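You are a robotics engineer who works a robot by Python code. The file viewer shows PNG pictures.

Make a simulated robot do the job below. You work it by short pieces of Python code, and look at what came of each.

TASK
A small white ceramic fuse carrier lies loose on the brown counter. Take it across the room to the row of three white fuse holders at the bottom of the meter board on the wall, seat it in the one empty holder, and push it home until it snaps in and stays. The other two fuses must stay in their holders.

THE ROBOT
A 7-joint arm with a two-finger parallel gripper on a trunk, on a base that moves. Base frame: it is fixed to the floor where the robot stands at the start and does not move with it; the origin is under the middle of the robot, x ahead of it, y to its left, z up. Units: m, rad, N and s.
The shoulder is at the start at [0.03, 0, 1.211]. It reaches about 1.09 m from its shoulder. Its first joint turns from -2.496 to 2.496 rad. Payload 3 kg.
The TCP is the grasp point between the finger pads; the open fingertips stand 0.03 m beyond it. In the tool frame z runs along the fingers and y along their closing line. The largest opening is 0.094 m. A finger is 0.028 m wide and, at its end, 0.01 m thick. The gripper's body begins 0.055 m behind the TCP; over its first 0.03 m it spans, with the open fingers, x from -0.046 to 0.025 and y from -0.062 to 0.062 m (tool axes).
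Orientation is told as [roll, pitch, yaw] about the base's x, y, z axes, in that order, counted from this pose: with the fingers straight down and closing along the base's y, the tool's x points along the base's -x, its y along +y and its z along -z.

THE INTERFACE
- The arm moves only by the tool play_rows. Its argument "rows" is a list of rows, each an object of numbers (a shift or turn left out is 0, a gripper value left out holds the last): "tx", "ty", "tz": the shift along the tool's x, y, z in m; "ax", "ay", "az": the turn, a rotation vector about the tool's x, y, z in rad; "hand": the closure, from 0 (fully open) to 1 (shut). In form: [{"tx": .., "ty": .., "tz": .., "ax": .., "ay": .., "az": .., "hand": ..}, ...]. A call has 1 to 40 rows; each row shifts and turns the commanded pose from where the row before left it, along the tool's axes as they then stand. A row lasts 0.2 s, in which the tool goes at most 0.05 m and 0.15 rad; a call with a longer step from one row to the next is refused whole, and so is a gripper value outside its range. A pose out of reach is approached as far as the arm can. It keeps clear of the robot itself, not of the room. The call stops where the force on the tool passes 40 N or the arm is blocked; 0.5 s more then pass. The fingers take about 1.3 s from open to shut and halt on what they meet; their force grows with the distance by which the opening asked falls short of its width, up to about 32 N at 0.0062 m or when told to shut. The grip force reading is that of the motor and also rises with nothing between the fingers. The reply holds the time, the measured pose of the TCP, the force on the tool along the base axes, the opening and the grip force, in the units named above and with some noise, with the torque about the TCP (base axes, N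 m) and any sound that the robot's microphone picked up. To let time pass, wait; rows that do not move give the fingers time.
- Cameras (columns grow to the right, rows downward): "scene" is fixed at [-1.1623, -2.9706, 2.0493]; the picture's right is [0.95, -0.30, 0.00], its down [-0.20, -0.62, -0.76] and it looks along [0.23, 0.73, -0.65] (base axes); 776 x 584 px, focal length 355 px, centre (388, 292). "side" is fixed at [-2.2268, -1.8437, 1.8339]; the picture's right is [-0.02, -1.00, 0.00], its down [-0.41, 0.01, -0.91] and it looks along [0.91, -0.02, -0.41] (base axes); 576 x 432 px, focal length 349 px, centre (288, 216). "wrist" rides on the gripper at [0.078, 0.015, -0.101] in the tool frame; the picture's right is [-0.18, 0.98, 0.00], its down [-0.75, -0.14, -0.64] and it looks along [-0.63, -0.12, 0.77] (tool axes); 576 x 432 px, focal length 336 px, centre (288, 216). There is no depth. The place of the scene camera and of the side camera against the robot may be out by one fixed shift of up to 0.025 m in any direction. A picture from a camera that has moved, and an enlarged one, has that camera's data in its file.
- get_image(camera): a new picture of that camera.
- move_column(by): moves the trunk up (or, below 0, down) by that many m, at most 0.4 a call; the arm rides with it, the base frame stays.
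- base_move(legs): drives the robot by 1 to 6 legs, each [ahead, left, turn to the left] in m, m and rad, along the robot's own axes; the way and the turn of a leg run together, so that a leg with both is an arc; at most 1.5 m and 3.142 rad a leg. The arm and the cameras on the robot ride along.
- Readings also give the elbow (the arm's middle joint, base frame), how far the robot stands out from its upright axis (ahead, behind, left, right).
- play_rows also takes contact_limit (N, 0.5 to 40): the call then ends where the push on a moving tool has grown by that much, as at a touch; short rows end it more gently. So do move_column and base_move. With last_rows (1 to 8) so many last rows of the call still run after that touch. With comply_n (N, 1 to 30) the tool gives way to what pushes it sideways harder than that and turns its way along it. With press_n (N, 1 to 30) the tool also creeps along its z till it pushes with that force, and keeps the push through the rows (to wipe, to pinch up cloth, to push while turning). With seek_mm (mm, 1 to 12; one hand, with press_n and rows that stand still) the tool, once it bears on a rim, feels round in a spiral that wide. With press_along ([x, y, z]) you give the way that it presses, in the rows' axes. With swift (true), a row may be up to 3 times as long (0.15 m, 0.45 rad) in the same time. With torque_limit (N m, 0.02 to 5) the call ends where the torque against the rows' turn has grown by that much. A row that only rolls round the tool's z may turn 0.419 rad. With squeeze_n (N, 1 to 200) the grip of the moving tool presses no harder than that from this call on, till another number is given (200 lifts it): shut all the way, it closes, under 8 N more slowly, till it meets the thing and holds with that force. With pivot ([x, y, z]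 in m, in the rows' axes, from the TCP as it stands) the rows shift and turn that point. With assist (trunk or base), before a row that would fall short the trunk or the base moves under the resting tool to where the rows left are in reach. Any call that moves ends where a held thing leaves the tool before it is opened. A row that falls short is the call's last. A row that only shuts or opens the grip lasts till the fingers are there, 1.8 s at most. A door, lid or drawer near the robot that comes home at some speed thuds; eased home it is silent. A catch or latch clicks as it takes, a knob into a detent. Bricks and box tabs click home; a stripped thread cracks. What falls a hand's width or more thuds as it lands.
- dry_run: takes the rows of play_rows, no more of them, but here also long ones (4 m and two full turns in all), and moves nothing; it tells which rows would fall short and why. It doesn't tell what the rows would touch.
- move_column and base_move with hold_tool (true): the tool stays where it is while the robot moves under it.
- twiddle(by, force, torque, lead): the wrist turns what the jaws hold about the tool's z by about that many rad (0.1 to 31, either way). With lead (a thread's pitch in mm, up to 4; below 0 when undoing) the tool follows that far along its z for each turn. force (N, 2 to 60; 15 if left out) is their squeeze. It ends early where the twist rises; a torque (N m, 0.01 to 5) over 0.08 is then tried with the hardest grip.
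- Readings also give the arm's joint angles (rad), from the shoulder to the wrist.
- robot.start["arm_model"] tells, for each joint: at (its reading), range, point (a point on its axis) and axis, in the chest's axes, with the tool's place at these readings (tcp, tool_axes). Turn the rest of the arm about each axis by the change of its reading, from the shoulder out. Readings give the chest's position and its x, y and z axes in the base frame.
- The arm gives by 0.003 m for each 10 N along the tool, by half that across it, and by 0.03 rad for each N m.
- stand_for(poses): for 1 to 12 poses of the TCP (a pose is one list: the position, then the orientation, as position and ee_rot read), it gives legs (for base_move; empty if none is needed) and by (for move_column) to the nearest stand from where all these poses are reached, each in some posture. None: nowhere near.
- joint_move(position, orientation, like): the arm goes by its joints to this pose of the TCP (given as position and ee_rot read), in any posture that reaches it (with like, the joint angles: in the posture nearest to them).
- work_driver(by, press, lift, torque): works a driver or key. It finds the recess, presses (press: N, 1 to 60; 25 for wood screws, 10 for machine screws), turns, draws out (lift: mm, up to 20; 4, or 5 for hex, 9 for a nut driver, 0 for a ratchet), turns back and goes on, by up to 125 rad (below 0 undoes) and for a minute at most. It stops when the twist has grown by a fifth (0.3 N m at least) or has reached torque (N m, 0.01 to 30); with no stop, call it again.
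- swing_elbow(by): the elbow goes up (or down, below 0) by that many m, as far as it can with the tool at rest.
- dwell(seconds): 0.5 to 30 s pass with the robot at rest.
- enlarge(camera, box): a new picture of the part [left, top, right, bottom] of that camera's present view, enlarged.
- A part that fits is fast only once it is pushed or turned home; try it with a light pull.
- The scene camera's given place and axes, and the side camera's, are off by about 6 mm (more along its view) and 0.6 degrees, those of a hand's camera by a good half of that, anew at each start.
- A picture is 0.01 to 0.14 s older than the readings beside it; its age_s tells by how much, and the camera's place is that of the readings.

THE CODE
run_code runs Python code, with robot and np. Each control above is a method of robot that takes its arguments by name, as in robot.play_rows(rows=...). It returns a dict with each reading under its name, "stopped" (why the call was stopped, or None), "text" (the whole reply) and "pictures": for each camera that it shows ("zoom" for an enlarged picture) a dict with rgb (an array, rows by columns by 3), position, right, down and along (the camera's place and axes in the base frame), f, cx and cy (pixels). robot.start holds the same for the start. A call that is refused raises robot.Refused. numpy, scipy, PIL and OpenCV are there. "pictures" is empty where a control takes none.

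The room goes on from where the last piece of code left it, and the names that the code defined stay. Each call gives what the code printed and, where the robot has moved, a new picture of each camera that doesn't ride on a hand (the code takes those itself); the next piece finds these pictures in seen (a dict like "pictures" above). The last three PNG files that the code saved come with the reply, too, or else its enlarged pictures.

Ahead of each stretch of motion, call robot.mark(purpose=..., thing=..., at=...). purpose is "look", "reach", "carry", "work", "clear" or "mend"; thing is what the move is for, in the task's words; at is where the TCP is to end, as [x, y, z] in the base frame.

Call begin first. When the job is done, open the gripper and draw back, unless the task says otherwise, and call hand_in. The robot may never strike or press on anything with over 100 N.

Request:
begin()

```text
The code runs in /workdir/runs/start0.
t: 0.0
position: [0.4227, -0.3827, 1.5118]
ee_rot: [0.001, 0.002, -0.002]
wrist_force: [0.6, 0.6, -0.7]
moment: [0.04, 0.03, 0.0]
grip_width: 0.094
gripper_force: 0.1
joint angles: [0.597, 0.209, 0.091, 0.117, -0.166, 0.677, -0.778]
elbow: [0.259, -0.218, 1.7166]
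trunk travel left (down, up): [-0.303, 0.087]
robot x, y, heading: [-0.002, 0.0029, -0.003]
stands out: [0.491, 0.301, 0.269, 0.452]
chest position: [0.004, -0.0028, 1.2946]
chest axes: [[1.0, 0.0, -0.0018], [0.0, 1.0, 0.0017], [0.0018, -0.0017, 1.0]]
at 0 s; pictures: scene, side
```

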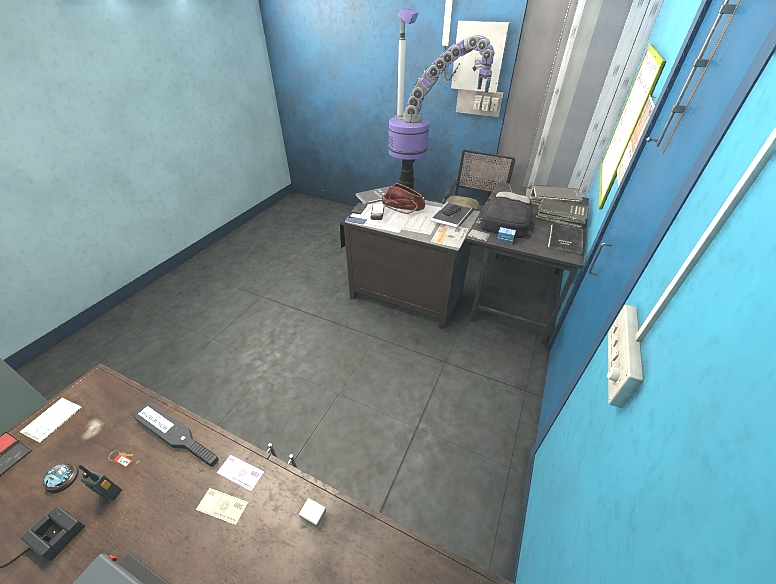

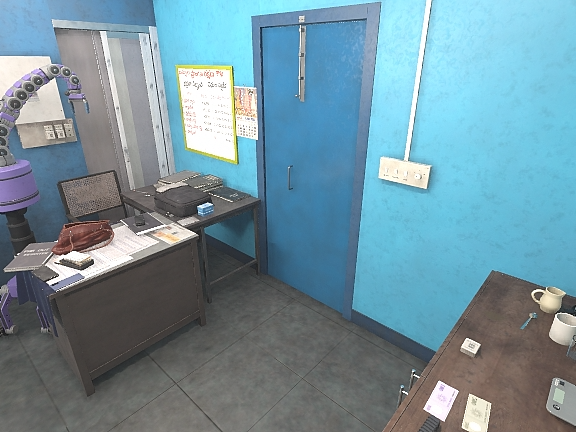

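```python
print(robot.start.keys())
print(robot.start['text'])
print(robot.start['arm_model'])
for k,v in robot.start['pictures'].items():
    print(k,{a:b for a,b in v.items() if a!='rgb'})
from PIL import Image
def save(p,name): Image.fromarray(np.asarray(p['rgb']).astype(np.uint8)).save(name)
r=robot.enlarge(camera='scene',box=[440,70,520,130]); print(r.keys(), r['text']); save(r['pictures']['zoom'],'a.png')
r=robot.enlarge(camera='scene',box=[280,485,350,540]); save(r['pictures']['zoom'],'b.png')
r=robot.enlarge(camera='side',box=[440,325,500,370]); save(r['pictures']['zoom'],'c.png')
```

```text
dict_keys(['stopped', 'text', 't', 'position', 'ee_rot', 'wrist_force', 'moment', 'grip_width', 'gripper_force', 'joint angles', 'elbow', 'trunk travel left (down, up)', 'robot x, y, heading', 'stands out', 'chest position', 'chest axes', 'pictures', 'arm_model'])
t: 0.0
position: [0.4227, -0.3827, 1.5118]
ee_rot: [0.001, 0.002, -0.002]
wrist_force: [0.6, 0.6, -0.7]
moment: [0.04, 0.03, 0.0]
grip_width: 0.094
gripper_force: 0.1
joint angles: [0.597, 0.209, 0.091, 0.117, -0.166, 0.677, -0.778]
elbow: [0.259, -0.218, 1.7166]
trunk travel left (down, up): [-0.303, 0.087]
robot x, y, heading: [-0.002, 0.0029, -0.003]
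stands out: [0.491, 0.301, 0.269, 0.452]
chest position: [0.004, -0.0028, 1.2946]
chest axes: [[1.0, 0.0, -0.0018], [0.0, 1.0, 0.0017], [0.0018, -0.0017, 1.0]]
{'at': [0.59655, 0.20944, 0.09146, 0.11606, -0.16493, 0.67806, -0.77894], 'range': [[-2.46091, 2.46091], [-0.41888, 0.64577], [-0.62832, 0.62832], [-0.29671, 0.64577], [-2.86234, 2.86234], [-0.68068, 0.68068], [-3.00197, 3.00197]], 'point': [[0.0278, 0.0021, -0.0841], [0.0621, -0.0211, 0.13], [0.1245, -0.071, 0.2403], [0.2557, -0.2185, 0.4251], [0.2991, -0.2613, 0.4557], [0.4158, -0.3766, 0.4159], [0.4159, -0.3767, 0.3559]], 'axis': [[0.0018, -0.0017, -1.0], [1.6854, 2.4818, -0.0012], [1.3405, -0.9109, -1.1718], [2.5624, 3.0147, 0.5879], [0.6353, -0.6277, 0.4499], [2.1082, 2.1343, 0.0009], [0.0027, -0.0022, -1.0]], 'slides': [False, False, False, False, False, False, False], 'tcp': [0.4163, -0.377, 0.2209], 'tool_axes': [[-1.0, 0.0002, -0.0027], [0.0002, 1.0, -0.0022], [0.0027, -0.0022, -1.0]]}
scene {'position': array([-1.1623, -2.9706,  2.0493]), 'right': array([ 0.9535, -0.3015,  0.    ]), 'down': array([-0.1952, -0.6173, -0.7621]), 'along': array([ 0.2298,  0.7266, -0.6475]), 'f': 355.3, 'cx': 388.0, 'cy': 292.0, 'age_s': 0.094}
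wrist {'position': array([ 0.345 , -0.3666,  1.6125]), 'right': array([0.1848, 0.9828, 0.0026]), 'down': array([ 0.7538, -0.1434,  0.6412]), 'along': array([ 0.6305, -0.1167, -0.7674]), 'f': 335.6, 'cx': 288.0, 'cy': 216.0, 'age_s': 0.089}
side {'position': array([-2.2268, -1.8437,  1.8339]), 'right': array([-0.0219, -0.9998,  0.    ]), 'down': array([-0.4109,  0.009 , -0.9116]), 'along': array([ 0.9114, -0.0199, -0.411 ]), 'f': 348.8, 'cx': 288.0, 'cy': 216.0, 'age_s': 0.082}
dict_keys(['stopped', 'text', '9.70 times; it has an f, cx and cy of its own', 'pictures']) 9.70 times; it has an f, cx and cy of its own
at 0 s; pictures: a.png, b.png, c.png
```

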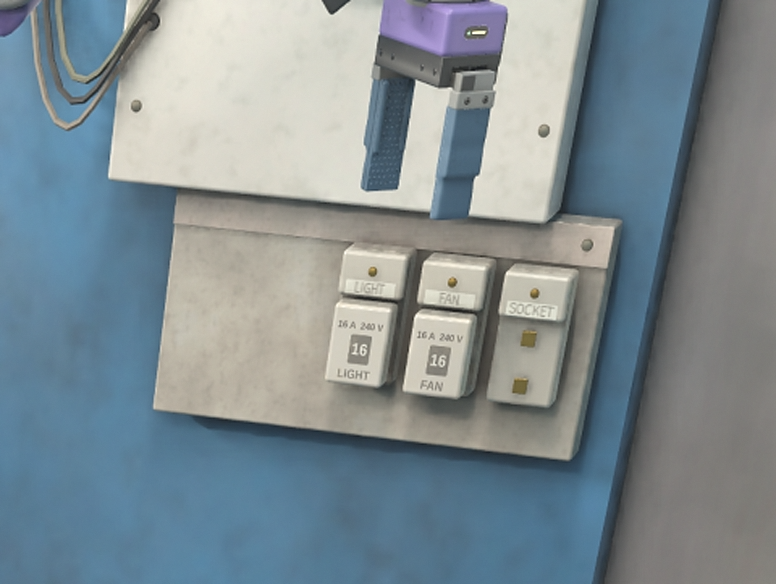

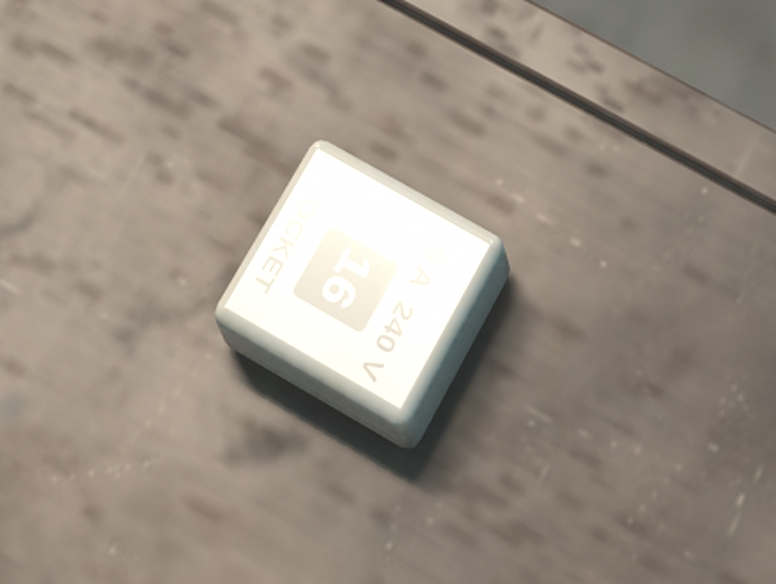

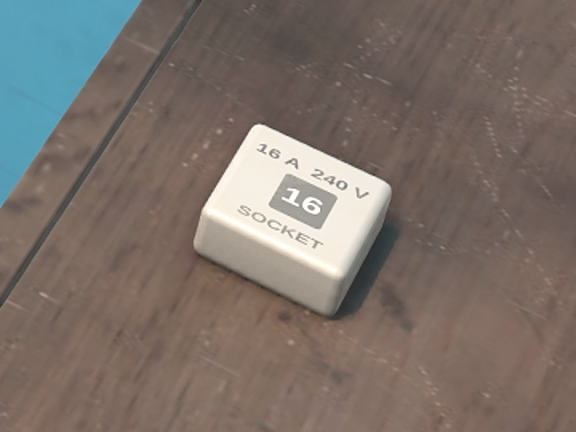

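```python
Z={}
def zoom(cam,box,name=None):
    r=robot.enlarge(camera=cam,box=box); p=r['pictures']['zoom']
    if name: save(p,name+'.png'); Z[name]=p
    return p
p=zoom('side',[20,105,90,157],'side_board')
print({a:b for a,b in p.items() if a!='rgb'})
w=robot.get_image(camera='wrist')['pictures']['wrist']; save(w,'w0.png')
p=zoom('side',[0,150,200,400],'side_base')
```

```text
{'position': array([-2.2268, -1.8437,  1.8339]), 'right': array([-0.0219, -0.9998,  0.    ]), 'down': array([-0.4109,  0.009 , -0.9116]), 'along': array([ 0.9114, -0.0199, -0.411 ]), 'f': 2870.3, 'cx': 2205.3, 'cy': 915.4, 'age_s': 0.082}
at 0 s; pictures: side_board.png, w0.png, side_base.png
```

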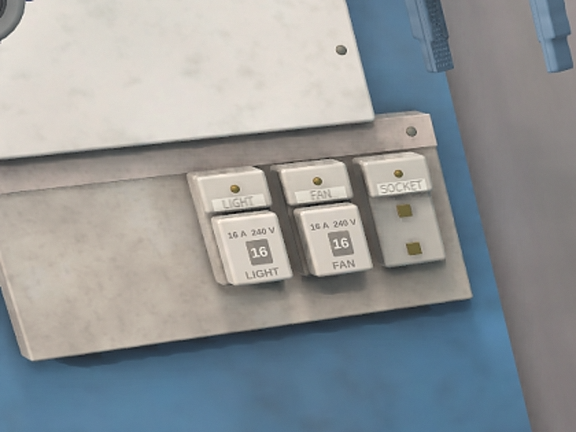

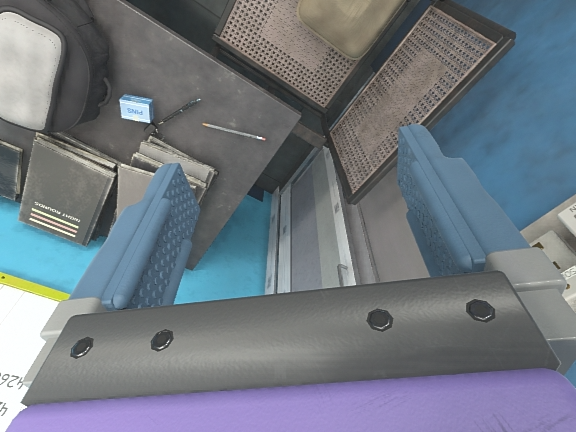

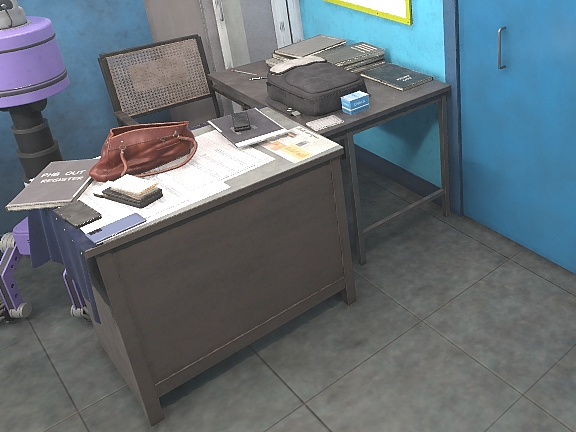

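```python
S=robot.start['pictures']['scene']; D=robot.start['pictures']['side']
def ray(p,u,v):
    d=np.array(p['along'])+np.array(p['right'])*(u-p['cx'])/p['f']+np.array(p['down'])*(v-p['cy'])/p['f']
    return np.array(p['position']),d/np.linalg.norm(d)
def onz(p,u,v,z=0):
    o,d=ray(p,u,v); return o+d*(z-o[2])/d[2]
def tri(*obs):
    A=np.zeros((3,3));b=np.zeros(3);rs=[ray(*x) for x in obs]
    for o,d in rs:
        M=np.eye(3)-np.outer(d,d);A+=M;b+=M@o
    X=np.linalg.solve(A,b)
    return X,[round(float(np.linalg.norm(np.cross(X-o,d))),4) for o,d in rs]
def proj(p,X):
    q=np.array(X)-p['position']; z=q@p['along']
    return np.array([p['cx']+p['f']*(q@p['right'])/z,p['cy']+p['f']*(q@p['down'])/z])
np.set_printoptions(precision=4,suppress=True)
a=zoom('scene',[440,70,520,130]); b=zoom('scene',[280,485,350,540]); c=zoom('side',[440,325,500,370]); sb=Z['side_board']
print('holder')
for n,pa,pb in [('screwL',(372,271),(234,188)),('screwF',(452,282),(317,181)),('screwS',(534,293),(398,174)),('clipU',(528,339),(404,211)),('clipD',(520,386),(413,248)),('16L',(359,349),(259,252)),('16F',(438,360),(341,243)),('screwB',(587,245),(411,131)),('screwM',(544,131),(341,50)),('cornerBR',(571,460),(471,298)),('cornerBL',(153,409),(33,360))]:
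    print(n,*tri((a,*pa),(sb,*pb)))
print('carrier')
for n,pa,pb in [('16',(346,280),(303,201)),('c1',(319,143),(203,215)),('c2',(503,238),(258,125)),('c3',(405,420),(392,183)),('c4',(218,308),(338,282))]:
    print(n,*tri((b,*pa),(c,*pb)))
print('floor scene')
for n,uv in [('corner far',(292,192)),('leftwall',(10,368)),('desk FL',(350,299)),('desk FR',(444,328)),('table leg',(472,320)),('table leg2',(546,342)),('rightwall',(532,460)),('backwall',(355,204))]:
    print(n,onz(S,*uv))
print('floor side')
for n,uv in [('desk FL',(88,396)),('desk FR',(205,324)),('door L',(262,276)),('door R',(350,320)),('wall',(430,362)),('wheel',(8,331)),('wheel2',(45,331))]:
    print(n,onz(D,*uv))
```

```text
holder
screwL [ 0.5502 -0.0516  1.3575] [0.0087, 0.0087]
screwF [ 0.6012 -0.0987  1.355 ] [0.0088, 0.0088]
screwS [ 0.6526 -0.1465  1.3527] [0.009, 0.009]
clipU [ 0.6592 -0.1393  1.3157] [0.0088, 0.0088]
clipD [ 0.6599 -0.1385  1.2792] [0.0084, 0.0084]
16L [ 0.5415 -0.0639  1.2997] [0.0089, 0.0089]
16F [ 0.5919 -0.1115  1.2979] [0.0088, 0.0088]
screwB [ 0.6979 -0.1431  1.386 ] [0.0086, 0.0086]
screwM [ 0.6492 -0.1246  1.4695] [0.0088, 0.0088]
cornerBR [ 0.7167 -0.1501  1.2181] [0.0088, 0.0088]
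cornerBL [0.435  0.0998 1.2225] [0.0086, 0.0086]
carrier
16 [-1.2663 -2.5391  0.8704] [0.0021, 0.0021]
c1 [-1.2688 -2.5     0.8667] [0.002, 0.002]
c2 [-1.2235 -2.5421  0.8687] [0.0033, 0.0033]
c3 [-1.2564 -2.5784  0.8695] [0.0028, 0.0028]
c4 [-1.3021 -2.5344  0.8666] [0.0028, 0.0028]
floor scene
corner far [-1.034  1.676  0.   ]
leftwall [-3.2517 -0.6563  0.    ]
desk FL [-0.7788 -0.6609  0.    ]
desk FR [-0.1435 -1.2272  0.    ]
table leg [ 0.1116 -1.2135  0.    ]
table leg2 [ 0.5384 -1.5976  0.    ]
rightwall [-0.0969 -2.3351  0.    ]
backwall [-0.3154  1.0834  0.    ]
floor side
desk FL [-0.7456 -0.6827  0.    ]
desk FR [-0.1386 -1.2596  0.    ]
door L [ 0.4938 -1.6623  0.    ]
door R [-0.1185 -2.3673  0.    ]
wall [-0.5366 -2.8228  0.    ]
wheel [-0.1817  0.1812  0.    ]
wheel2 [-0.1877 -0.0922  0.    ]
at 0 s; pictures: 008_zoom.png, 009_zoom.png, 010_zoom.png
```

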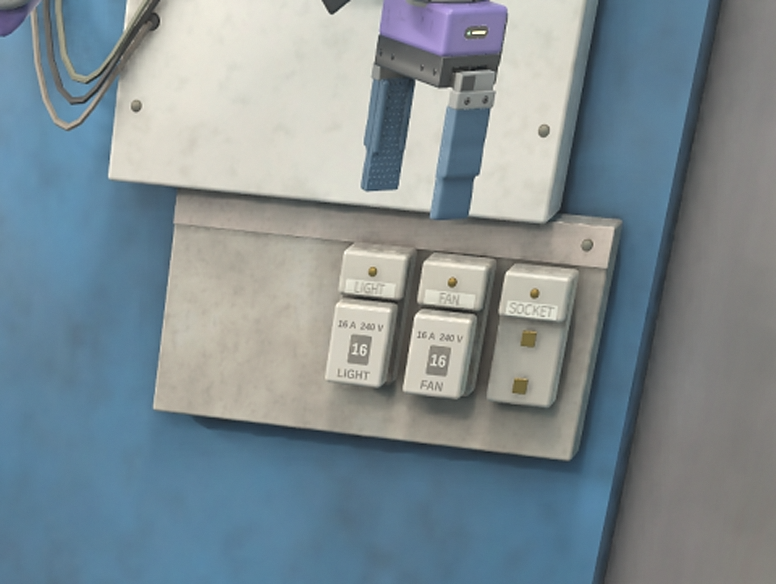

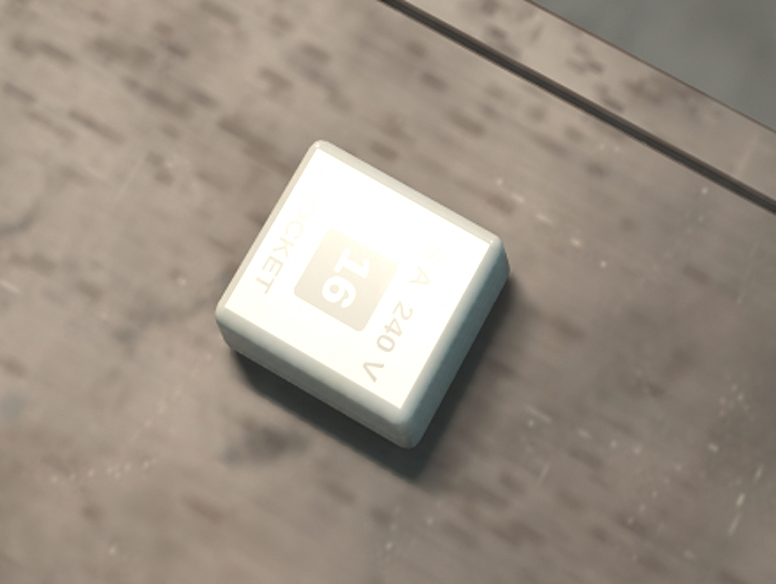

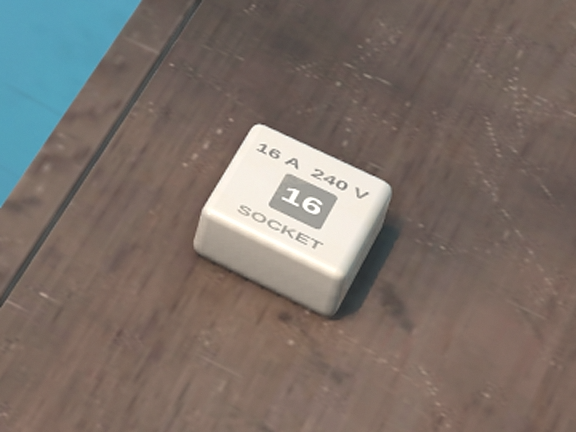

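```python
zoom('scene',[320,130,560,310],'aisle')
zoom('scene',[370,0,530,170],'rob')
zoom('side',[0,220,130,345],'rbase')
```

```text
at 0 s; pictures: aisle.png, rob.png, rbase.png
```

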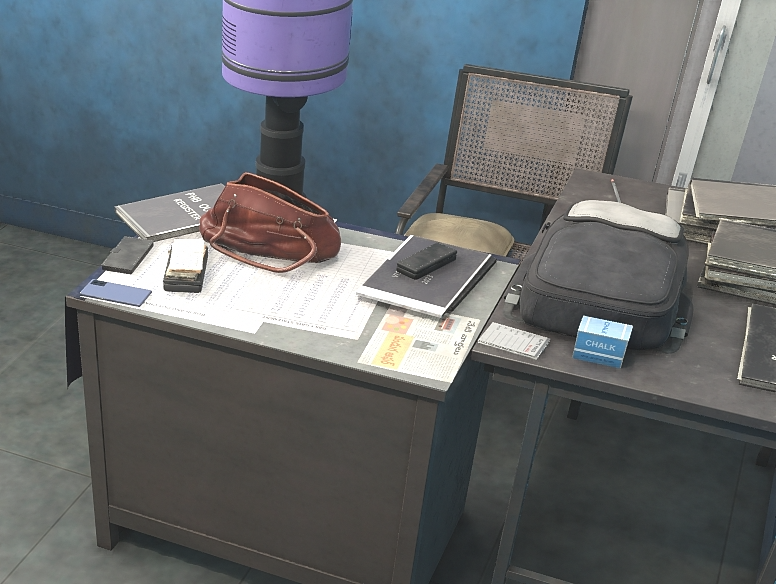

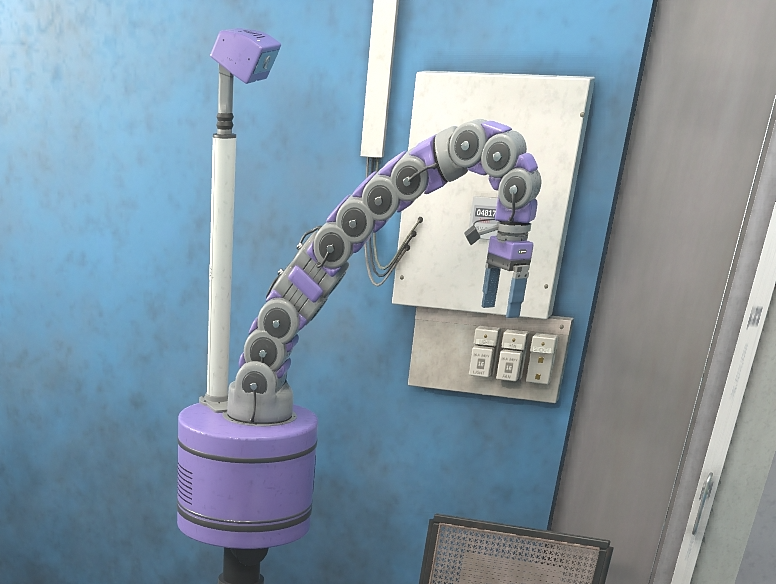

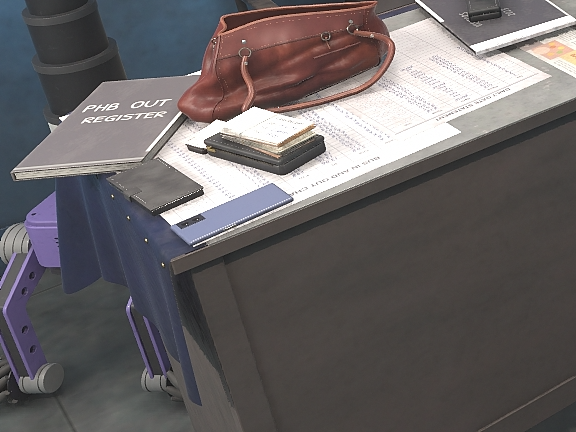

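```python
zoom('scene',[180,400,420,580],'counter')
zoom('side',[360,260,576,432],'counter2')
zoom('side',[0,40,130,190],'rob2')
```

```text
at 0 s; pictures: counter.png, counter2.png, rob2.png
```

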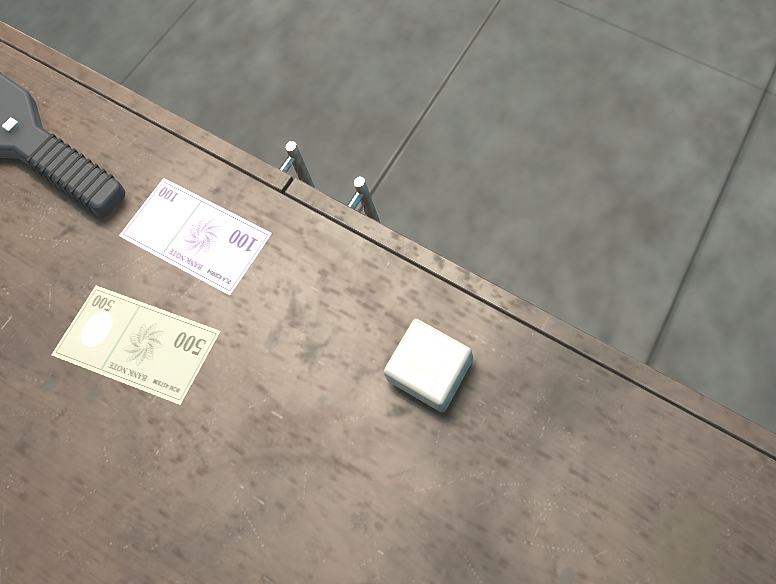

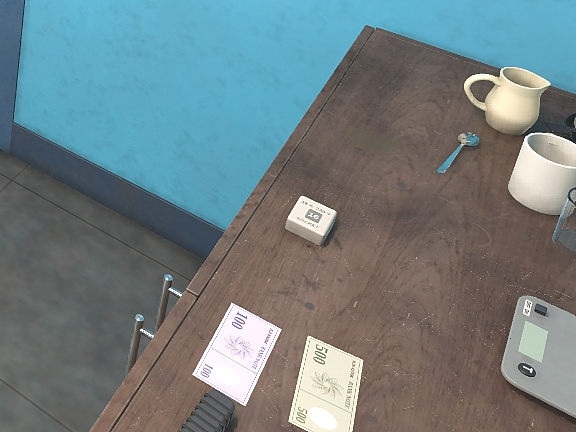

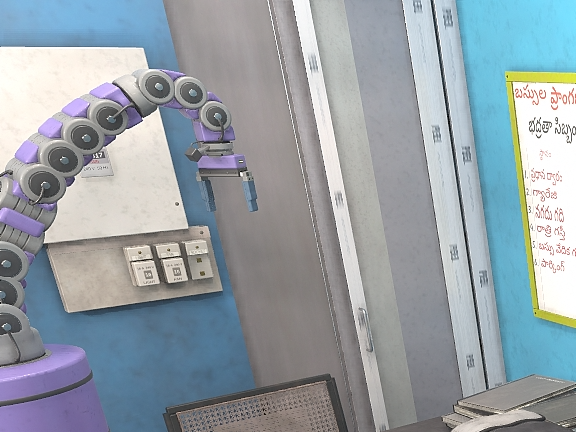

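```python
th=np.radians(-42.3)
U=np.array([np.cos(th),np.sin(th),0]); N=np.array([-np.sin(th),np.cos(th),0]); UP=np.array([0,0,1.])
def rm(X): X=np.array(X); return np.array([X@U,X@N,X[2]])
def bs(u,n,z=0): return U*u+N*n+UP*z
A=Z['aisle'];B=Z['side_base'];RB=Z['rbase']
for n,o in [('deskFL top',((A,66,297),(B,84,254))),('deskFR top',((A,446,392),(B,343,148))),('book c',((A,115,207),(B,6,207))),('book c2',((A,222,184),(B,101,158))),('chair TL',((A,463,66),(B,99,56))),('chair TR',((A,631,91),(B,198,35))),('table BL',((A,574,170),(B,207,74))),('desk leg',((A,108,549),(B,156,425)))]:
    X,e=tri(*o); print(n,rm(X),e)
for n,uv in [('desk BR',(520,260)),('desk B',(340,226)),('desk L',(105,265))]: print(n,rm(onz(A,*uv,0.75)))
for z in (0.6,0.65,0.7): print('arm rest',rm(onz(A,402,212,z)),rm(onz(A,441,167,z)))
C=Z['counter'];C2=Z['counter2']
for n,o in [('h1',((C,291,146),(C2,139,318))),('h2',((C,360,182),(C2,168,278))),('gap',((C,293,178),(C2,186,291))),('note',((C,272,233),(C2,232,303))),('note',((C,231,294),(C2,281,329))),('note',((C,220,331),(C2,307,335))),('note',((C,181,404),(C2,363,361)))]:
    X,e=tri(*o); print(n,rm(X),e)
for uv in [(100,364),(513,583),(0,418)]: print('counter',rm(onz(S,*uv,0.84)))
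for uv in [(493,271),(383,431)]: print('counter',rm(onz(D,*uv,0.84)))
for uv in [(0,223),(110,247)]: print('skirting',rm(onz(A,*uv,0)))
for uv in [(292,192),(10,368),(532,460)]: print('wall',rm(onz(S,*uv,0)))
zoom('side',[0,270,70,345],'rbase2')
zoom('scene',[270,160,390,250],'skirt')
zoom('side',[445,328,495,366],'c')
```

```text
deskFL top [-0.1248 -1.0576  0.7744] [0.0062, 0.0062]
deskFR top [ 0.7498 -1.0674  0.7726] [0.006, 0.006]
book c [-0.212  -0.6671  0.8067] [0.0053, 0.0053]
book c2 [ 0.0678 -0.6517  0.885 ] [0.03, 0.03]
chair TL [0.3845 0.2829 0.9379] [0.0087, 0.0087]
chair TR [0.8445 0.2852 0.935 ] [0.0101, 0.0101]
table BL [0.7656 0.0756 0.7885] [0.0048, 0.0048]
desk leg [-0.0864 -1.0326  0.0215] [0.0041, 0.0041]
desk BR [ 0.7423 -0.3991  0.75  ]
desk B [ 0.2876 -0.4089  0.75  ]
desk L [-0.1489 -0.8378  0.75  ]
arm rest [0.3197 0.0464 0.6   ] [0.3315 0.3983 0.6   ]
arm rest [ 0.348 -0.058  0.65 ] [0.3593 0.2817 0.65  ]
arm rest [ 0.3763 -0.1624  0.7   ] [0.3872 0.1652 0.7   ]
h1 [ 0.4961 -2.597   0.8039] [0.0007, 0.0007]
h2 [ 0.5894 -2.5981  0.8023] [0.0015, 0.0015]
gap [ 0.5421 -2.6371  0.846 ] [0.0011, 0.0011]
note [ 0.5605 -2.6917  0.8491] [0.0011, 0.0011]
note [ 0.5619 -2.754   0.8487] [0.001, 0.001]
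note [ 0.5747 -2.7831  0.8483] [0.0, 0.0]
note [ 0.5833 -2.846   0.8462] [0.0008, 0.0008]
counter [-0.3688 -2.6272  0.84  ]
counter [ 1.3511 -2.6391  0.84  ]
counter [-0.4609 -2.9447  0.84  ]
counter [ 1.4295 -2.6602  0.84  ]
counter [ 0.2837 -2.6305  0.84  ]
skirting [-1.4451  0.532   0.    ]
skirting [-0.9464  0.5344  0.    ]
wall [-1.8928  0.5437  0.    ]
wall [-1.9633 -2.6739  0.    ]
wall [ 1.4999 -1.7924  0.    ]
at 0 s; pictures: rbase2.png, skirt.png, c.png
```

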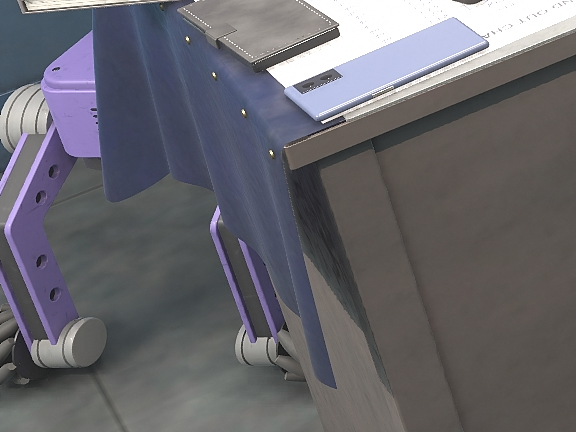

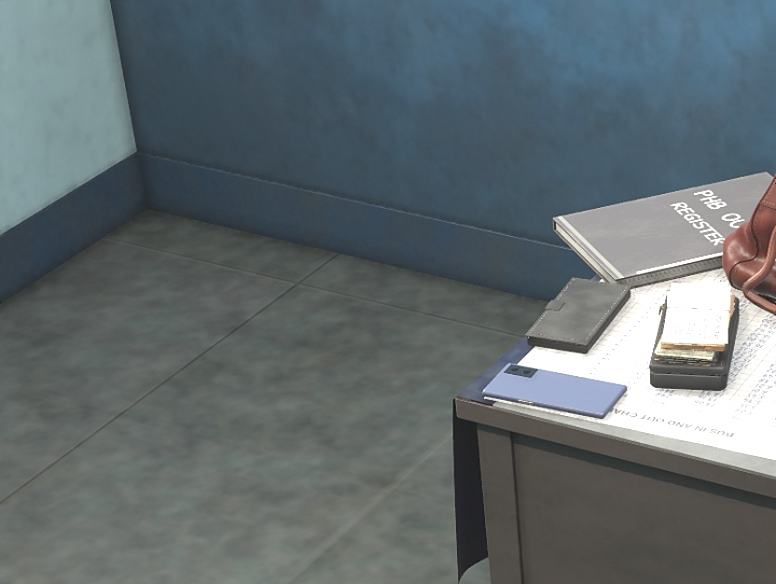

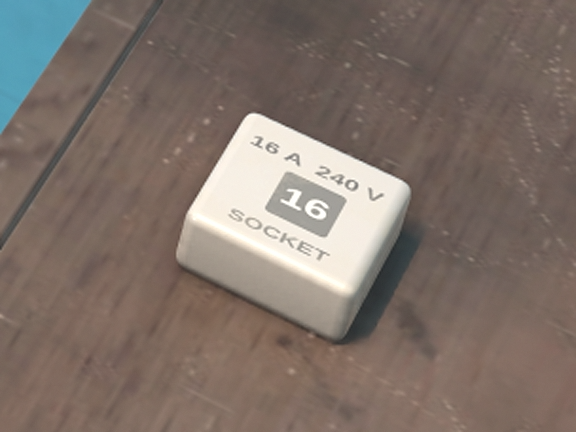

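```python
from scipy.spatial.transform import Rotation as Rot
from scipy.optimize import least_squares
am=robot.start['arm_model']; q0=np.array(am['at']); LIM=np.array(am['range'])
def Rx(a): return Rot.from_rotvec([a,0,0]).as_matrix()
def Ry(a): return Rot.from_rotvec([0,a,0]).as_matrix()
def Rz(a): return Rot.from_rotvec([0,0,a]).as_matrix()
def chain(q,L):
    R=Rz(-q[0]);p=np.zeros(3);pts=[p.copy()];key=[p.copy()]
    def grp(l,d,n,F,a):
        nonlocal R,p
        for i in range(n):
            p=p+R[:,2]*(l if i==0 else d); pts.append(p.copy()); R=R@F(a)
        key.append(p.copy())
    grp(L[0],L[1],3,Ry,q[1]);grp(L[2],L[3],2,Rx,q[2]);grp(L[4],L[5],4,Ry,q[3]);grp(L[6],0,1,Rz,q[4]);grp(L[7],L[8],3,Ry,q[5]);grp(L[9],0,1,Rz,q[6])
    p=p+R[:,2]*L[10];pts.append(p);key.append(p)
    return p,R,np.array(pts),np.array(key)
CA=np.array(robot.start['chest axes']).T
P=(np.array(am['point']+[am['tcp']])-am['point'][0])@CA.T
s=least_squares(lambda L:(chain(q0,L)[3]-P).ravel(),np.ones(11)*.06); L=s.x
print(L,np.abs(s.fun).max()); print(chain(q0,L)[1], CA@np.array(am['tool_axes']).T)
SH=np.array(robot.start['chest position'])+CA@am['point'][0]; print(SH, SH+chain(q0,L)[0])
def fk(q,base,dz=0):
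    Rb=Rz(base[2]); o=np.array([base[0],base[1],1.211+dz])+Rb@np.array([0.03,0,0])
    p,R,pts,_=chain(q,L); return o+Rb@p,Rb@R,o+pts@Rb.T
def ik(p,R,base,dz,qi,w=0.003):
    sc=np.array([1,3,2,4,1,3,1.])
    def f(q):
        a,b,_=fk(q,base,dz); return np.r_[a-p,0.3*Rot.from_matrix(b@R.T).as_rotvec(),w*(q-qi)*sc]
    s=least_squares(f,np.clip(qi,LIM[:,0]+1e-3,LIM[:,1]-1e-3),bounds=(LIM[:,0],LIM[:,1]))
    return s.x,np.linalg.norm(s.fun[:6])
R0=np.diag([-1.,1,-1])
def rpy2R(e): return Rot.from_euler('xyz',e).as_matrix()@R0
def R2rpy(R): return Rot.from_matrix(R@R0.T).as_euler('xyz')
def frame(x,z): return np.c_[x,np.cross(z,x),z]
pin=bs(0.584,0.305,1.29)
for nm,R in [('cam up',frame(UP,N)),('cam down',frame(-UP,N))]:
  print(nm,R2rpy(R))
  for (u,n) in [(0,0),(-0.1,-0.03),(-0.2,-0.03)]:
    for dz in (0,-0.15,-0.3):
        b_=bs(u,n); base=[b_[0],b_[1],th]
        best=[]
        for qi in ([0,0.2,0,0.2,1.5,0.5,1.5 if nm=='cam up' else -1.5],):
            q,e=ik(pin,R,base,dz,np.array(qi)); q2,e2=ik(pin-0.12*N,R,base,dz,q)
            print(u,n,dz,q.round(2),round(e,4),q2.round(2),round(e2,4))
  print(robot.stand_for(poses=[list(pin)+list(R2rpy(R)),list(pin-0.1*N)+list(R2rpy(R))])['text'])
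```

```text
[0.085  0.0682 0.0683 0.0681 0.0678 0.0683 0.0682 0.0608 0.0682 0.06
 0.135 ] 6.243612368173057e-05
[[-1.      0.0004  0.0012]
 [ 0.0004  1.     -0.0006]
 [-0.0012 -0.0006 -1.    ]] [[-1.      0.0002  0.0009]
 [ 0.0002  1.     -0.0005]
 [-0.0009 -0.0005 -1.    ]]
[ 0.0316 -0.0006  1.2105] [ 0.4207 -0.3802  1.5141]
solution.py:74: UserWarning: Gimbal lock detected. Setting third angle to zero since it is not possible to uniquely determine all angles.
cam up [2.3091 1.5708 0.    ]
0 0 0 [-0.06  0.34  0.03  0.38  1.56  0.51  0.59] 0.0001 [0.16 0.35 0.04 0.37 1.37 0.56 0.61] 0.0
0 0 -0.15 [-0.07  0.25  0.03  0.38  1.54  0.51  0.87] 0.0001 [0.14 0.25 0.05 0.37 1.38 0.56 0.89] 0.0
0 0 -0.3 [-0.06  0.2   0.02  0.32  1.54  0.51  1.26] 0.0 [0.13 0.2  0.06 0.31 1.42 0.58 1.27] 0.0
-0.1 -0.03 0 [-0.08  0.44  0.    0.22  1.61  0.5   0.95] 0.0 [0.09 0.43 0.02 0.23 1.49 0.56 0.94] 0.0
-0.1 -0.03 -0.15 [-0.08  0.36  0.    0.21  1.6   0.5   1.2 ] 0.0 [0.09 0.35 0.03 0.22 1.5  0.56 1.19] 0.0
-0.1 -0.03 -0.3 [-0.08  0.35  0.    0.12  1.56  0.5   1.63] 0.0001 [0.06 0.33 0.04 0.14 1.53 0.57 1.6 ] 0.0
-0.2 -0.03 0 [-0.13  0.6   0.05 -0.04  1.59  0.49  1.52] 0.0251 [ 0.03  0.6   0.05 -0.04  1.59  0.55  1.52] 0.021
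-0.2 -0.03 -0.15 [-0.14  0.53  0.05 -0.04  1.56  0.49  1.72] 0.0285 [ 0.03  0.53  0.05 -0.04  1.59  0.55  1.72] 0.0243
-0.2 -0.03 -0.3 [-0.14  0.46  0.05 -0.04  1.53  0.47  1.91] 0.055 [ 0.03  0.46  0.05 -0.03  1.59  0.53  1.91] 0.0506
legs: []
by: 0.0
cam down [ 0.8325 -1.5708  0.    ]
0 0 0 [-0.06  0.34  0.03  0.38  1.56  0.51 -2.55] 0.0001 [ 0.15  0.35  0.04  0.37  1.36  0.56 -2.53] 0.0
0 0 -0.15 [-0.07  0.25  0.04  0.38  1.54  0.51 -2.27] 0.0001 [ 0.14  0.25  0.05  0.37  1.37  0.56 -2.25] 0.0
0 0 -0.3 [-0.06  0.2   0.03  0.32  1.54  0.51 -1.88] 0.0001 [ 0.12  0.2   0.06  0.31  1.42  0.58 -1.87] 0.0
-0.1 -0.03 0 [-0.08  0.44  0.    0.22  1.61  0.5  -2.19] 0.0 [ 0.09  0.43  0.02  0.23  1.49  0.56 -2.2 ] 0.0
-0.1 -0.03 -0.15 [-0.08  0.36  0.    0.21  1.6   0.5  -1.94] 0.0 [ 0.09  0.35  0.03  0.22  1.5   0.56 -1.95] 0.0
-0.1 -0.03 -0.3 [-0.08  0.35  0.    0.12  1.56  0.5  -1.51] 0.0001 [ 0.06  0.33  0.04  0.14  1.53  0.57 -1.54] 0.0
-0.2 -0.03 0 [-0.13  0.6   0.05 -0.04  1.59  0.49 -1.62] 0.0251 [ 0.03  0.6   0.05 -0.04  1.59  0.55 -1.62] 0.021
-0.2 -0.03 -0.15 [-0.14  0.53  0.05 -0.04  1.56  0.49 -1.42] 0.0285 [ 0.03  0.53  0.05 -0.04  1.59  0.55 -1.42] 0.0243
-0.2 -0.03 -0.3 [-0.14  0.46  0.05 -0.04  1.53  0.47 -1.23] 0.055 [ 0.03  0.46  0.05 -0.03  1.59  0.53 -1.23] 0.0506
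legs: []
by: 0.0
at 0 s; pictures: scene, side
```

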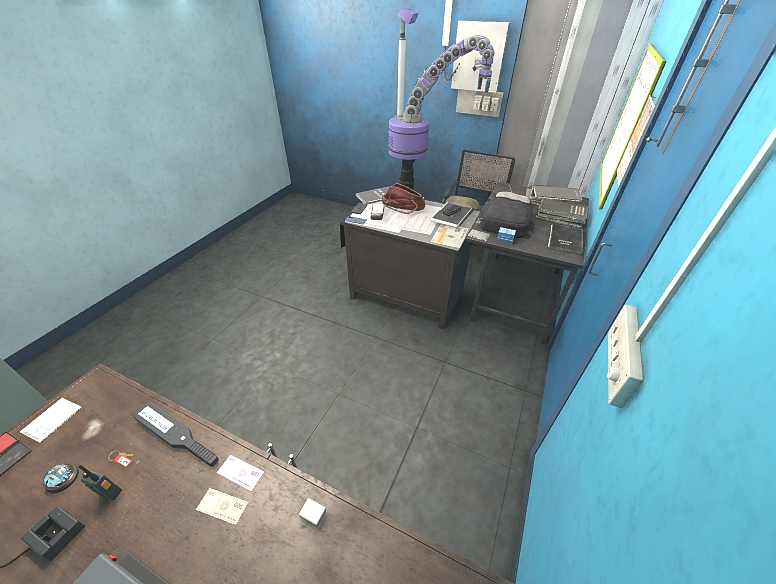

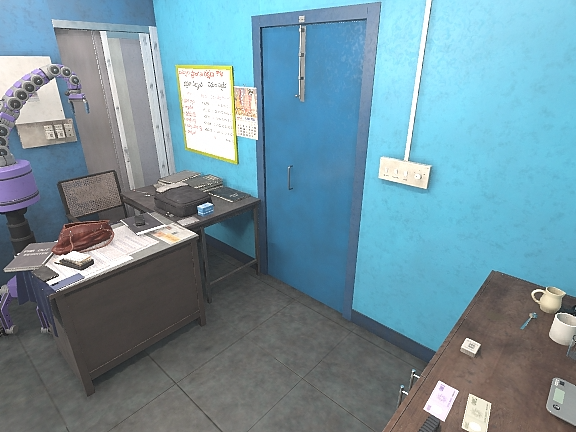

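```python
zoom('wrist',[456,190,576,310],'w0z')
zoom('scene',[468,90,508,120],'sh')
zoom('side',[40,118,80,148],'dh')
pc=bs(0.775,-2.728,0.87)
for (u,n,hd) in [(0.55,-2.12,-1.15),(0.6,-2.14,-1.2),(0.7,-2.14,-1.4)]:
    for dz in (0,-0.15):
        b_=bs(u,n); base=[b_[0],b_[1],hd]
        q,e=ik(pc,frame(-U,-UP),base,dz,q0); print(u,n,dz,q.round(2),round(e,4))
```

```text
0.55 -2.12 0 [ 0.73  0.56  0.07  0.17  0.02  0.27 -1.3 ] 0.0001
0.55 -2.12 -0.15 [ 0.58  0.43  0.2   0.23 -0.14  0.3  -1.3 ] 0.0001
0.6 -2.14 0 [ 0.7   0.52  0.12  0.23  0.    0.21 -1.39] 0.0001
0.6 -2.14 -0.15 [ 0.55  0.4   0.26  0.28 -0.26  0.26 -1.32] 0.0001
0.7 -2.14 0 [ 0.68  0.51  0.11  0.27 -0.02  0.18 -1.54] 0.0001
0.7 -2.14 -0.15 [ 0.52  0.38  0.28  0.32 -0.34  0.24 -1.42] 0.0001
at 0 s; pictures: w0z.png, sh.png, dh.png
```

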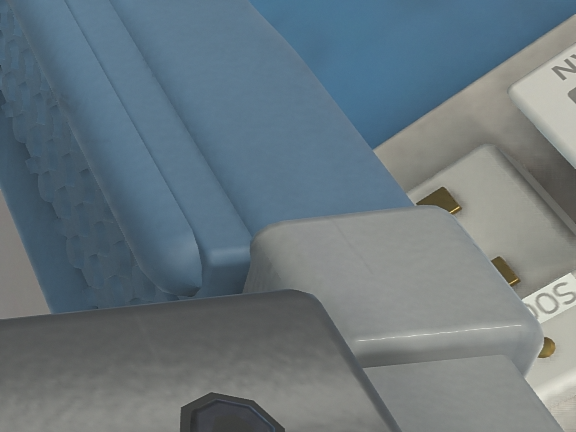

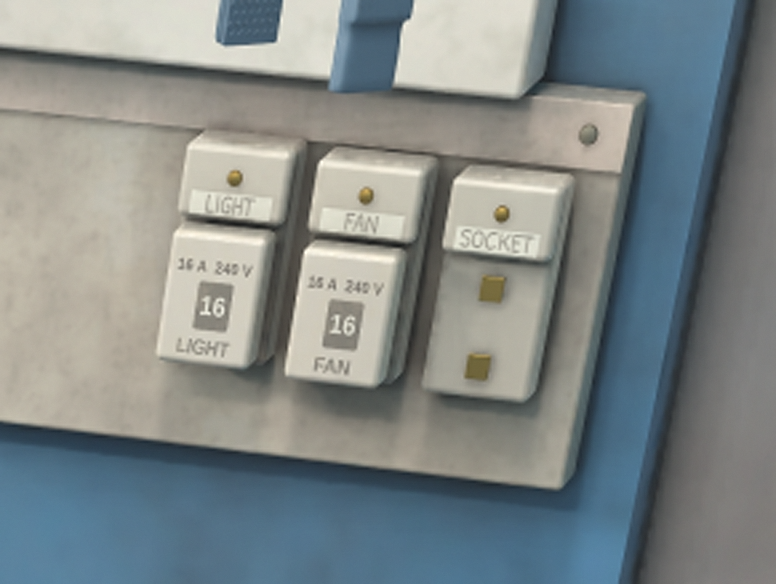

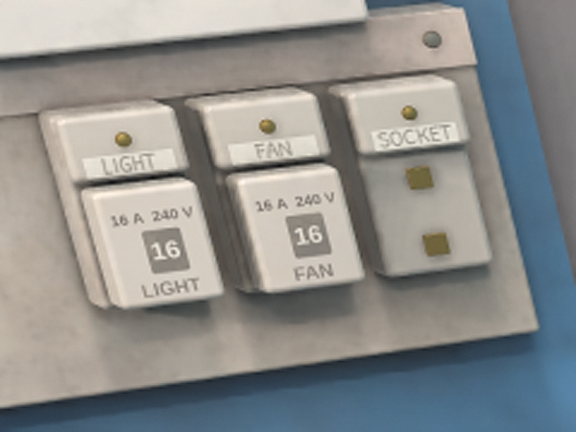

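```python
Z['sg0']=zoom('scene',[462,55,510,100]); Z['dg0']=zoom('side',[55,80,103,120])
last=robot.start
LOG=[]
def show(r):
    global last
    last=r; LOG.append({k:v for k,v in r.items() if k!='pictures'}); print(r['text']); 
    if r['stopped']: print('STOPPED',r['stopped'])
def leg(frm,to):
    d=Rz(-frm[2])[:2,:2]@(np.array(to[:2])-np.array(frm[:2])); a=to[2]-frm[2]
    if abs(a)>1e-6:
        V=np.array([[np.sin(a),-(1-np.cos(a))],[1-np.cos(a),np.sin(a)]])/a; d=np.linalg.solve(V,d)
    return [float(d[0]),float(d[1]),float(a)]
def st(u,n,h): b_=bs(u,n); return [b_[0],b_[1],h]
def basepose(): return list(last['robot x, y, heading'])
robot.mark(purpose='reach',thing='white ceramic fuse carrier on the brown counter',at=[-1.263,-2.539,0.875])
b0=basepose()
lg=[leg(b0,st(-0.72,-0.05,b0[2]))]; print(lg)
show(robot.base_move(legs=lg)); print(rm(basepose()))
```

```text
[[-0.5655165355932702, 0.4429929013827108, 0.0]]
t: 4.2
position: [-0.1396, 0.0601, 1.5122]
ee_rot: [0.003, 0.002, -0.004]
wrist_force: [0.4, 1.2, 0.3]
moment: [0.02, 0.01, 0.02]
grip_width: 0.094
gripper_force: 0.0
joint angles: [0.597, 0.211, 0.093, 0.113, -0.164, 0.681, -0.782]
elbow: [-0.3031, 0.2191, 1.7188]
trunk travel left (down, up): [-0.303, 0.087]
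robot x, y, heading: [-0.5609, 0.446, -0.004]
stands out: [0.491, 0.295, 0.27, 0.453]
chest position: [-0.5596, 0.4418, 1.2957]
chest axes: [[1.0, -0.0015, -0.0017], [0.0015, 1.0, 0.0017], [0.0017, -0.0017, 1.0]]
[-0.715  -0.0476 -0.004 ]
at 4 s; pictures: scene, side, 026_zoom.png, 027_zoom.png
```

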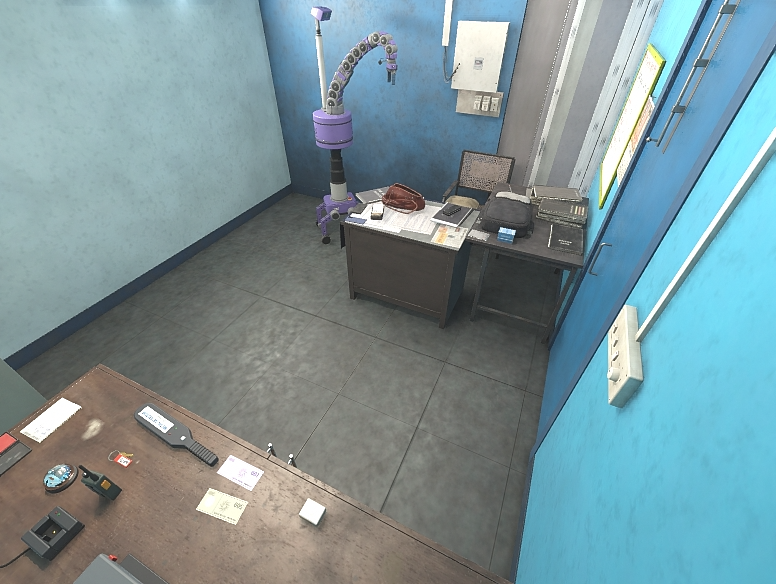

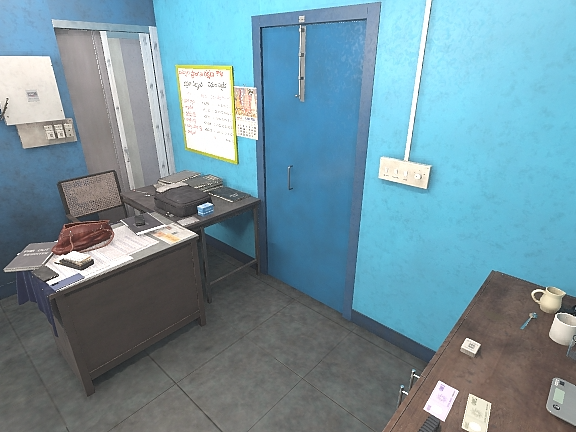

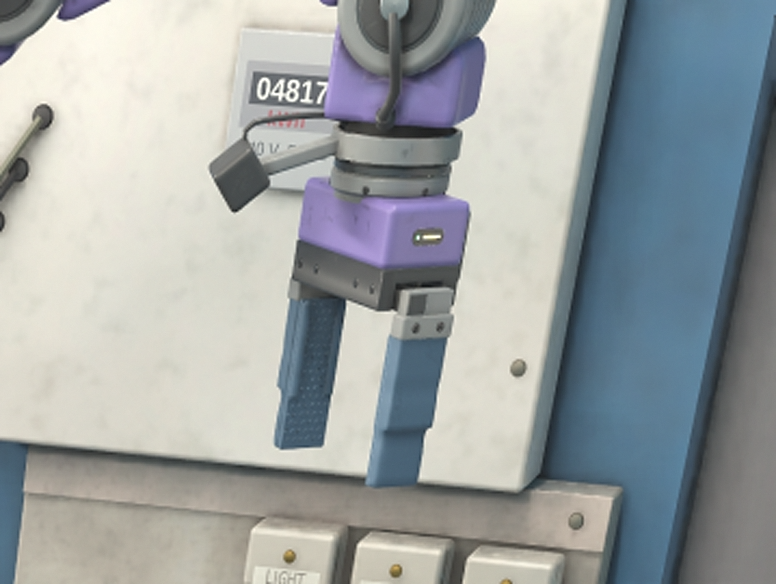

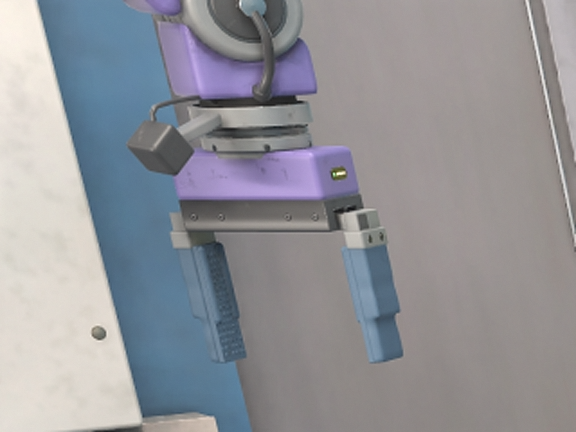

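```python
zoom('scene',[290,180,390,255],'legs')
w=robot.get_image(camera='wrist')['pictures']['wrist']; save(w,'w1.png'); Z['w1']=w
X1,e1=tri((Z['sg0'],300,447),(Z['dg0'],232,359)); X2,e2=tri((Z['sg0'],393,485),(Z['dg0'],384,359))
print(X1,X2,e1,e2,(X1+X2)/2-np.array([0.4227,-0.3827,1.4818]))
```

```text
[ 0.3522 -0.3841  1.4906] [ 0.3568 -0.4799  1.4895] [0.0081, 0.0081] [0.0079, 0.0079] [-0.0682 -0.0493  0.0083]
at 4 s; pictures: legs.png, w1.png
```

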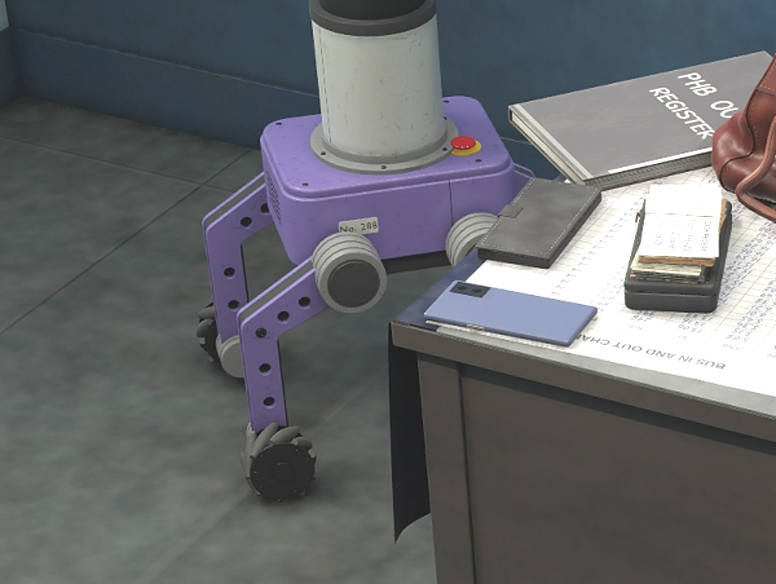

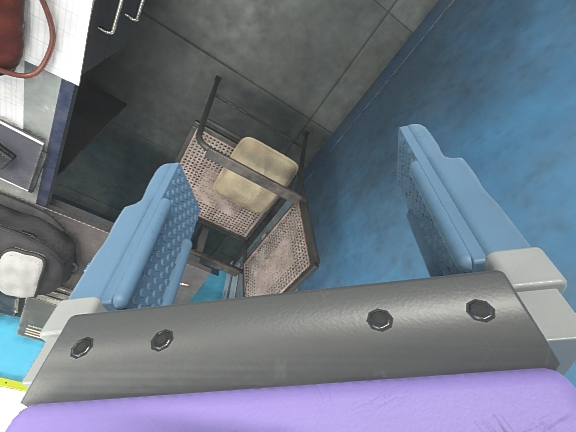

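```python
w=Z['w1']
for n,uv,z in [('chair leg F',(219,76),0),('chair leg B',(307,131),0),('wall',(437,0),0),('wall',(335,130),0),('desk foot',(127,104),0),('desk top',(87,0),0.76),('desk top',(52,203),0.76),('handle',(113,33),0.6),('handle',(137,20),0.35)]:
    print(n,rm(onz(w,*uv,z)))
print(onz(Z['legs'],283,500,0)-np.r_[basepose()[:2],0], onz(Z['legs'],222,362,0)-np.r_[basepose()[:2],0])
```

```text
chair leg F [ 0.3759 -0.0982  0.    ]
chair leg B [0.3905 0.4023 0.    ]
wall [-0.3649  0.5351  0.    ]
wall [0.3103 0.5223 0.    ]
desk foot [ 0.7329 -0.4265  0.    ]
desk top [ 0.1015 -0.4018  0.76  ]
desk top [ 0.7385 -0.3877  0.76  ]
handle [ 0.2033 -0.3854  0.6   ]
handle [ 0.2255 -0.3999  0.35  ]
[-0.2599 -0.1777  0.    ] [-0.2799  0.2178  0.    ]
at 4 s; pictures: none, as the robot has not moved
```

```python
b0=basepose()
t1=st(-0.72,-1.5,-0.2)
lg=[leg(b0,t1)]; print(lg)
show(robot.base_move(legs=lg)); print(rm(basepose()))
if not last['stopped'] and np.linalg.norm(np.array(basepose()[:2])-t1[:2])<0.06:
    def handzoom(cam,name,half=0.13):
        C_=S if cam=='scene' else D
        X=np.array(last['position']); uv=proj(C_,X); dist=(X-C_['position'])@C_['along']; h=max(half*C_['f']/dist,20)
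        W,H=2*C_['cx'],2*C_['cy']
        if not(0<uv[0]<W and 0<uv[1]<H) or dist<0: print('not in',cam); return
        box=[max(0,uv[0]-h*4/3),max(0,uv[1]-h),min(W,uv[0]+h*4/3),min(H,uv[1]+h)]
        p=zoom(cam,[int(x) for x in box],name); p['tcp']=X; p['R']=rpy2R(last['ee_rot'])
    handzoom('scene','sg2');handzoom('side','dg2')
    show(robot.base_move(legs=[leg(basepose(),st(0.55,-2.13,th))])); print(rm(basepose()))
    w=robot.get_image(camera='wrist')['pictures']['wrist']; save(w,'w2.png'); Z['w2']=w
```

```text
[[-0.8684027664828069, -1.1670831474875838, -0.196]]
t: 11.6
position: [-1.214, -1.096, 1.5135]
ee_rot: [0.001, 0.002, -0.202]
wrist_force: [0.0, -0.7, 0.5]
moment: [0.03, 0.0, -0.01]
grip_width: 0.094
gripper_force: 0.1
joint angles: [0.595, 0.208, 0.091, 0.117, -0.164, 0.677, -0.775]
elbow: [-1.3434, -0.9043, 1.7172]
trunk travel left (down, up): [-0.303, 0.087]
robot x, y, heading: [-1.5506, -0.6408, -0.202]
stands out: [0.492, 0.298, 0.26, 0.45]
chest position: [-1.5488, -0.6421, 1.295]
chest axes: [[0.9798, -0.1999, -0.0019], [0.1999, 0.9798, 0.0021], [0.0014, -0.0025, 1.0]]
[-0.7156 -1.5175 -0.202 ]
t: 18.6
position: [-0.9737, -2.5179, 1.5118]
ee_rot: [0.002, 0.005, -0.741]
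wrist_force: [0.2, 0.0, -0.8]
moment: [0.03, -0.05, 0.01]
grip_width: 0.094
gripper_force: 0.1
joint angles: [0.595, 0.208, 0.091, 0.119, -0.164, 0.677, -0.775]
elbow: [-0.9859, -2.2888, 1.7187]
trunk travel left (down, up): [-0.303, 0.087]
robot x, y, heading: [-1.0262, -1.9501, -0.739]
stands out: [0.493, 0.286, 0.261, 0.452]
chest position: [-1.0292, -1.957, 1.2956]
chest axes: [[0.7386, -0.6742, -0.0026], [0.6742, 0.7386, 0.0038], [-0.0006, -0.0046, 1.0]]
[ 0.5534 -2.133  -0.739 ]
at 19 s; pictures: scene, side, sg2.png, dg2.png, w2.png
```

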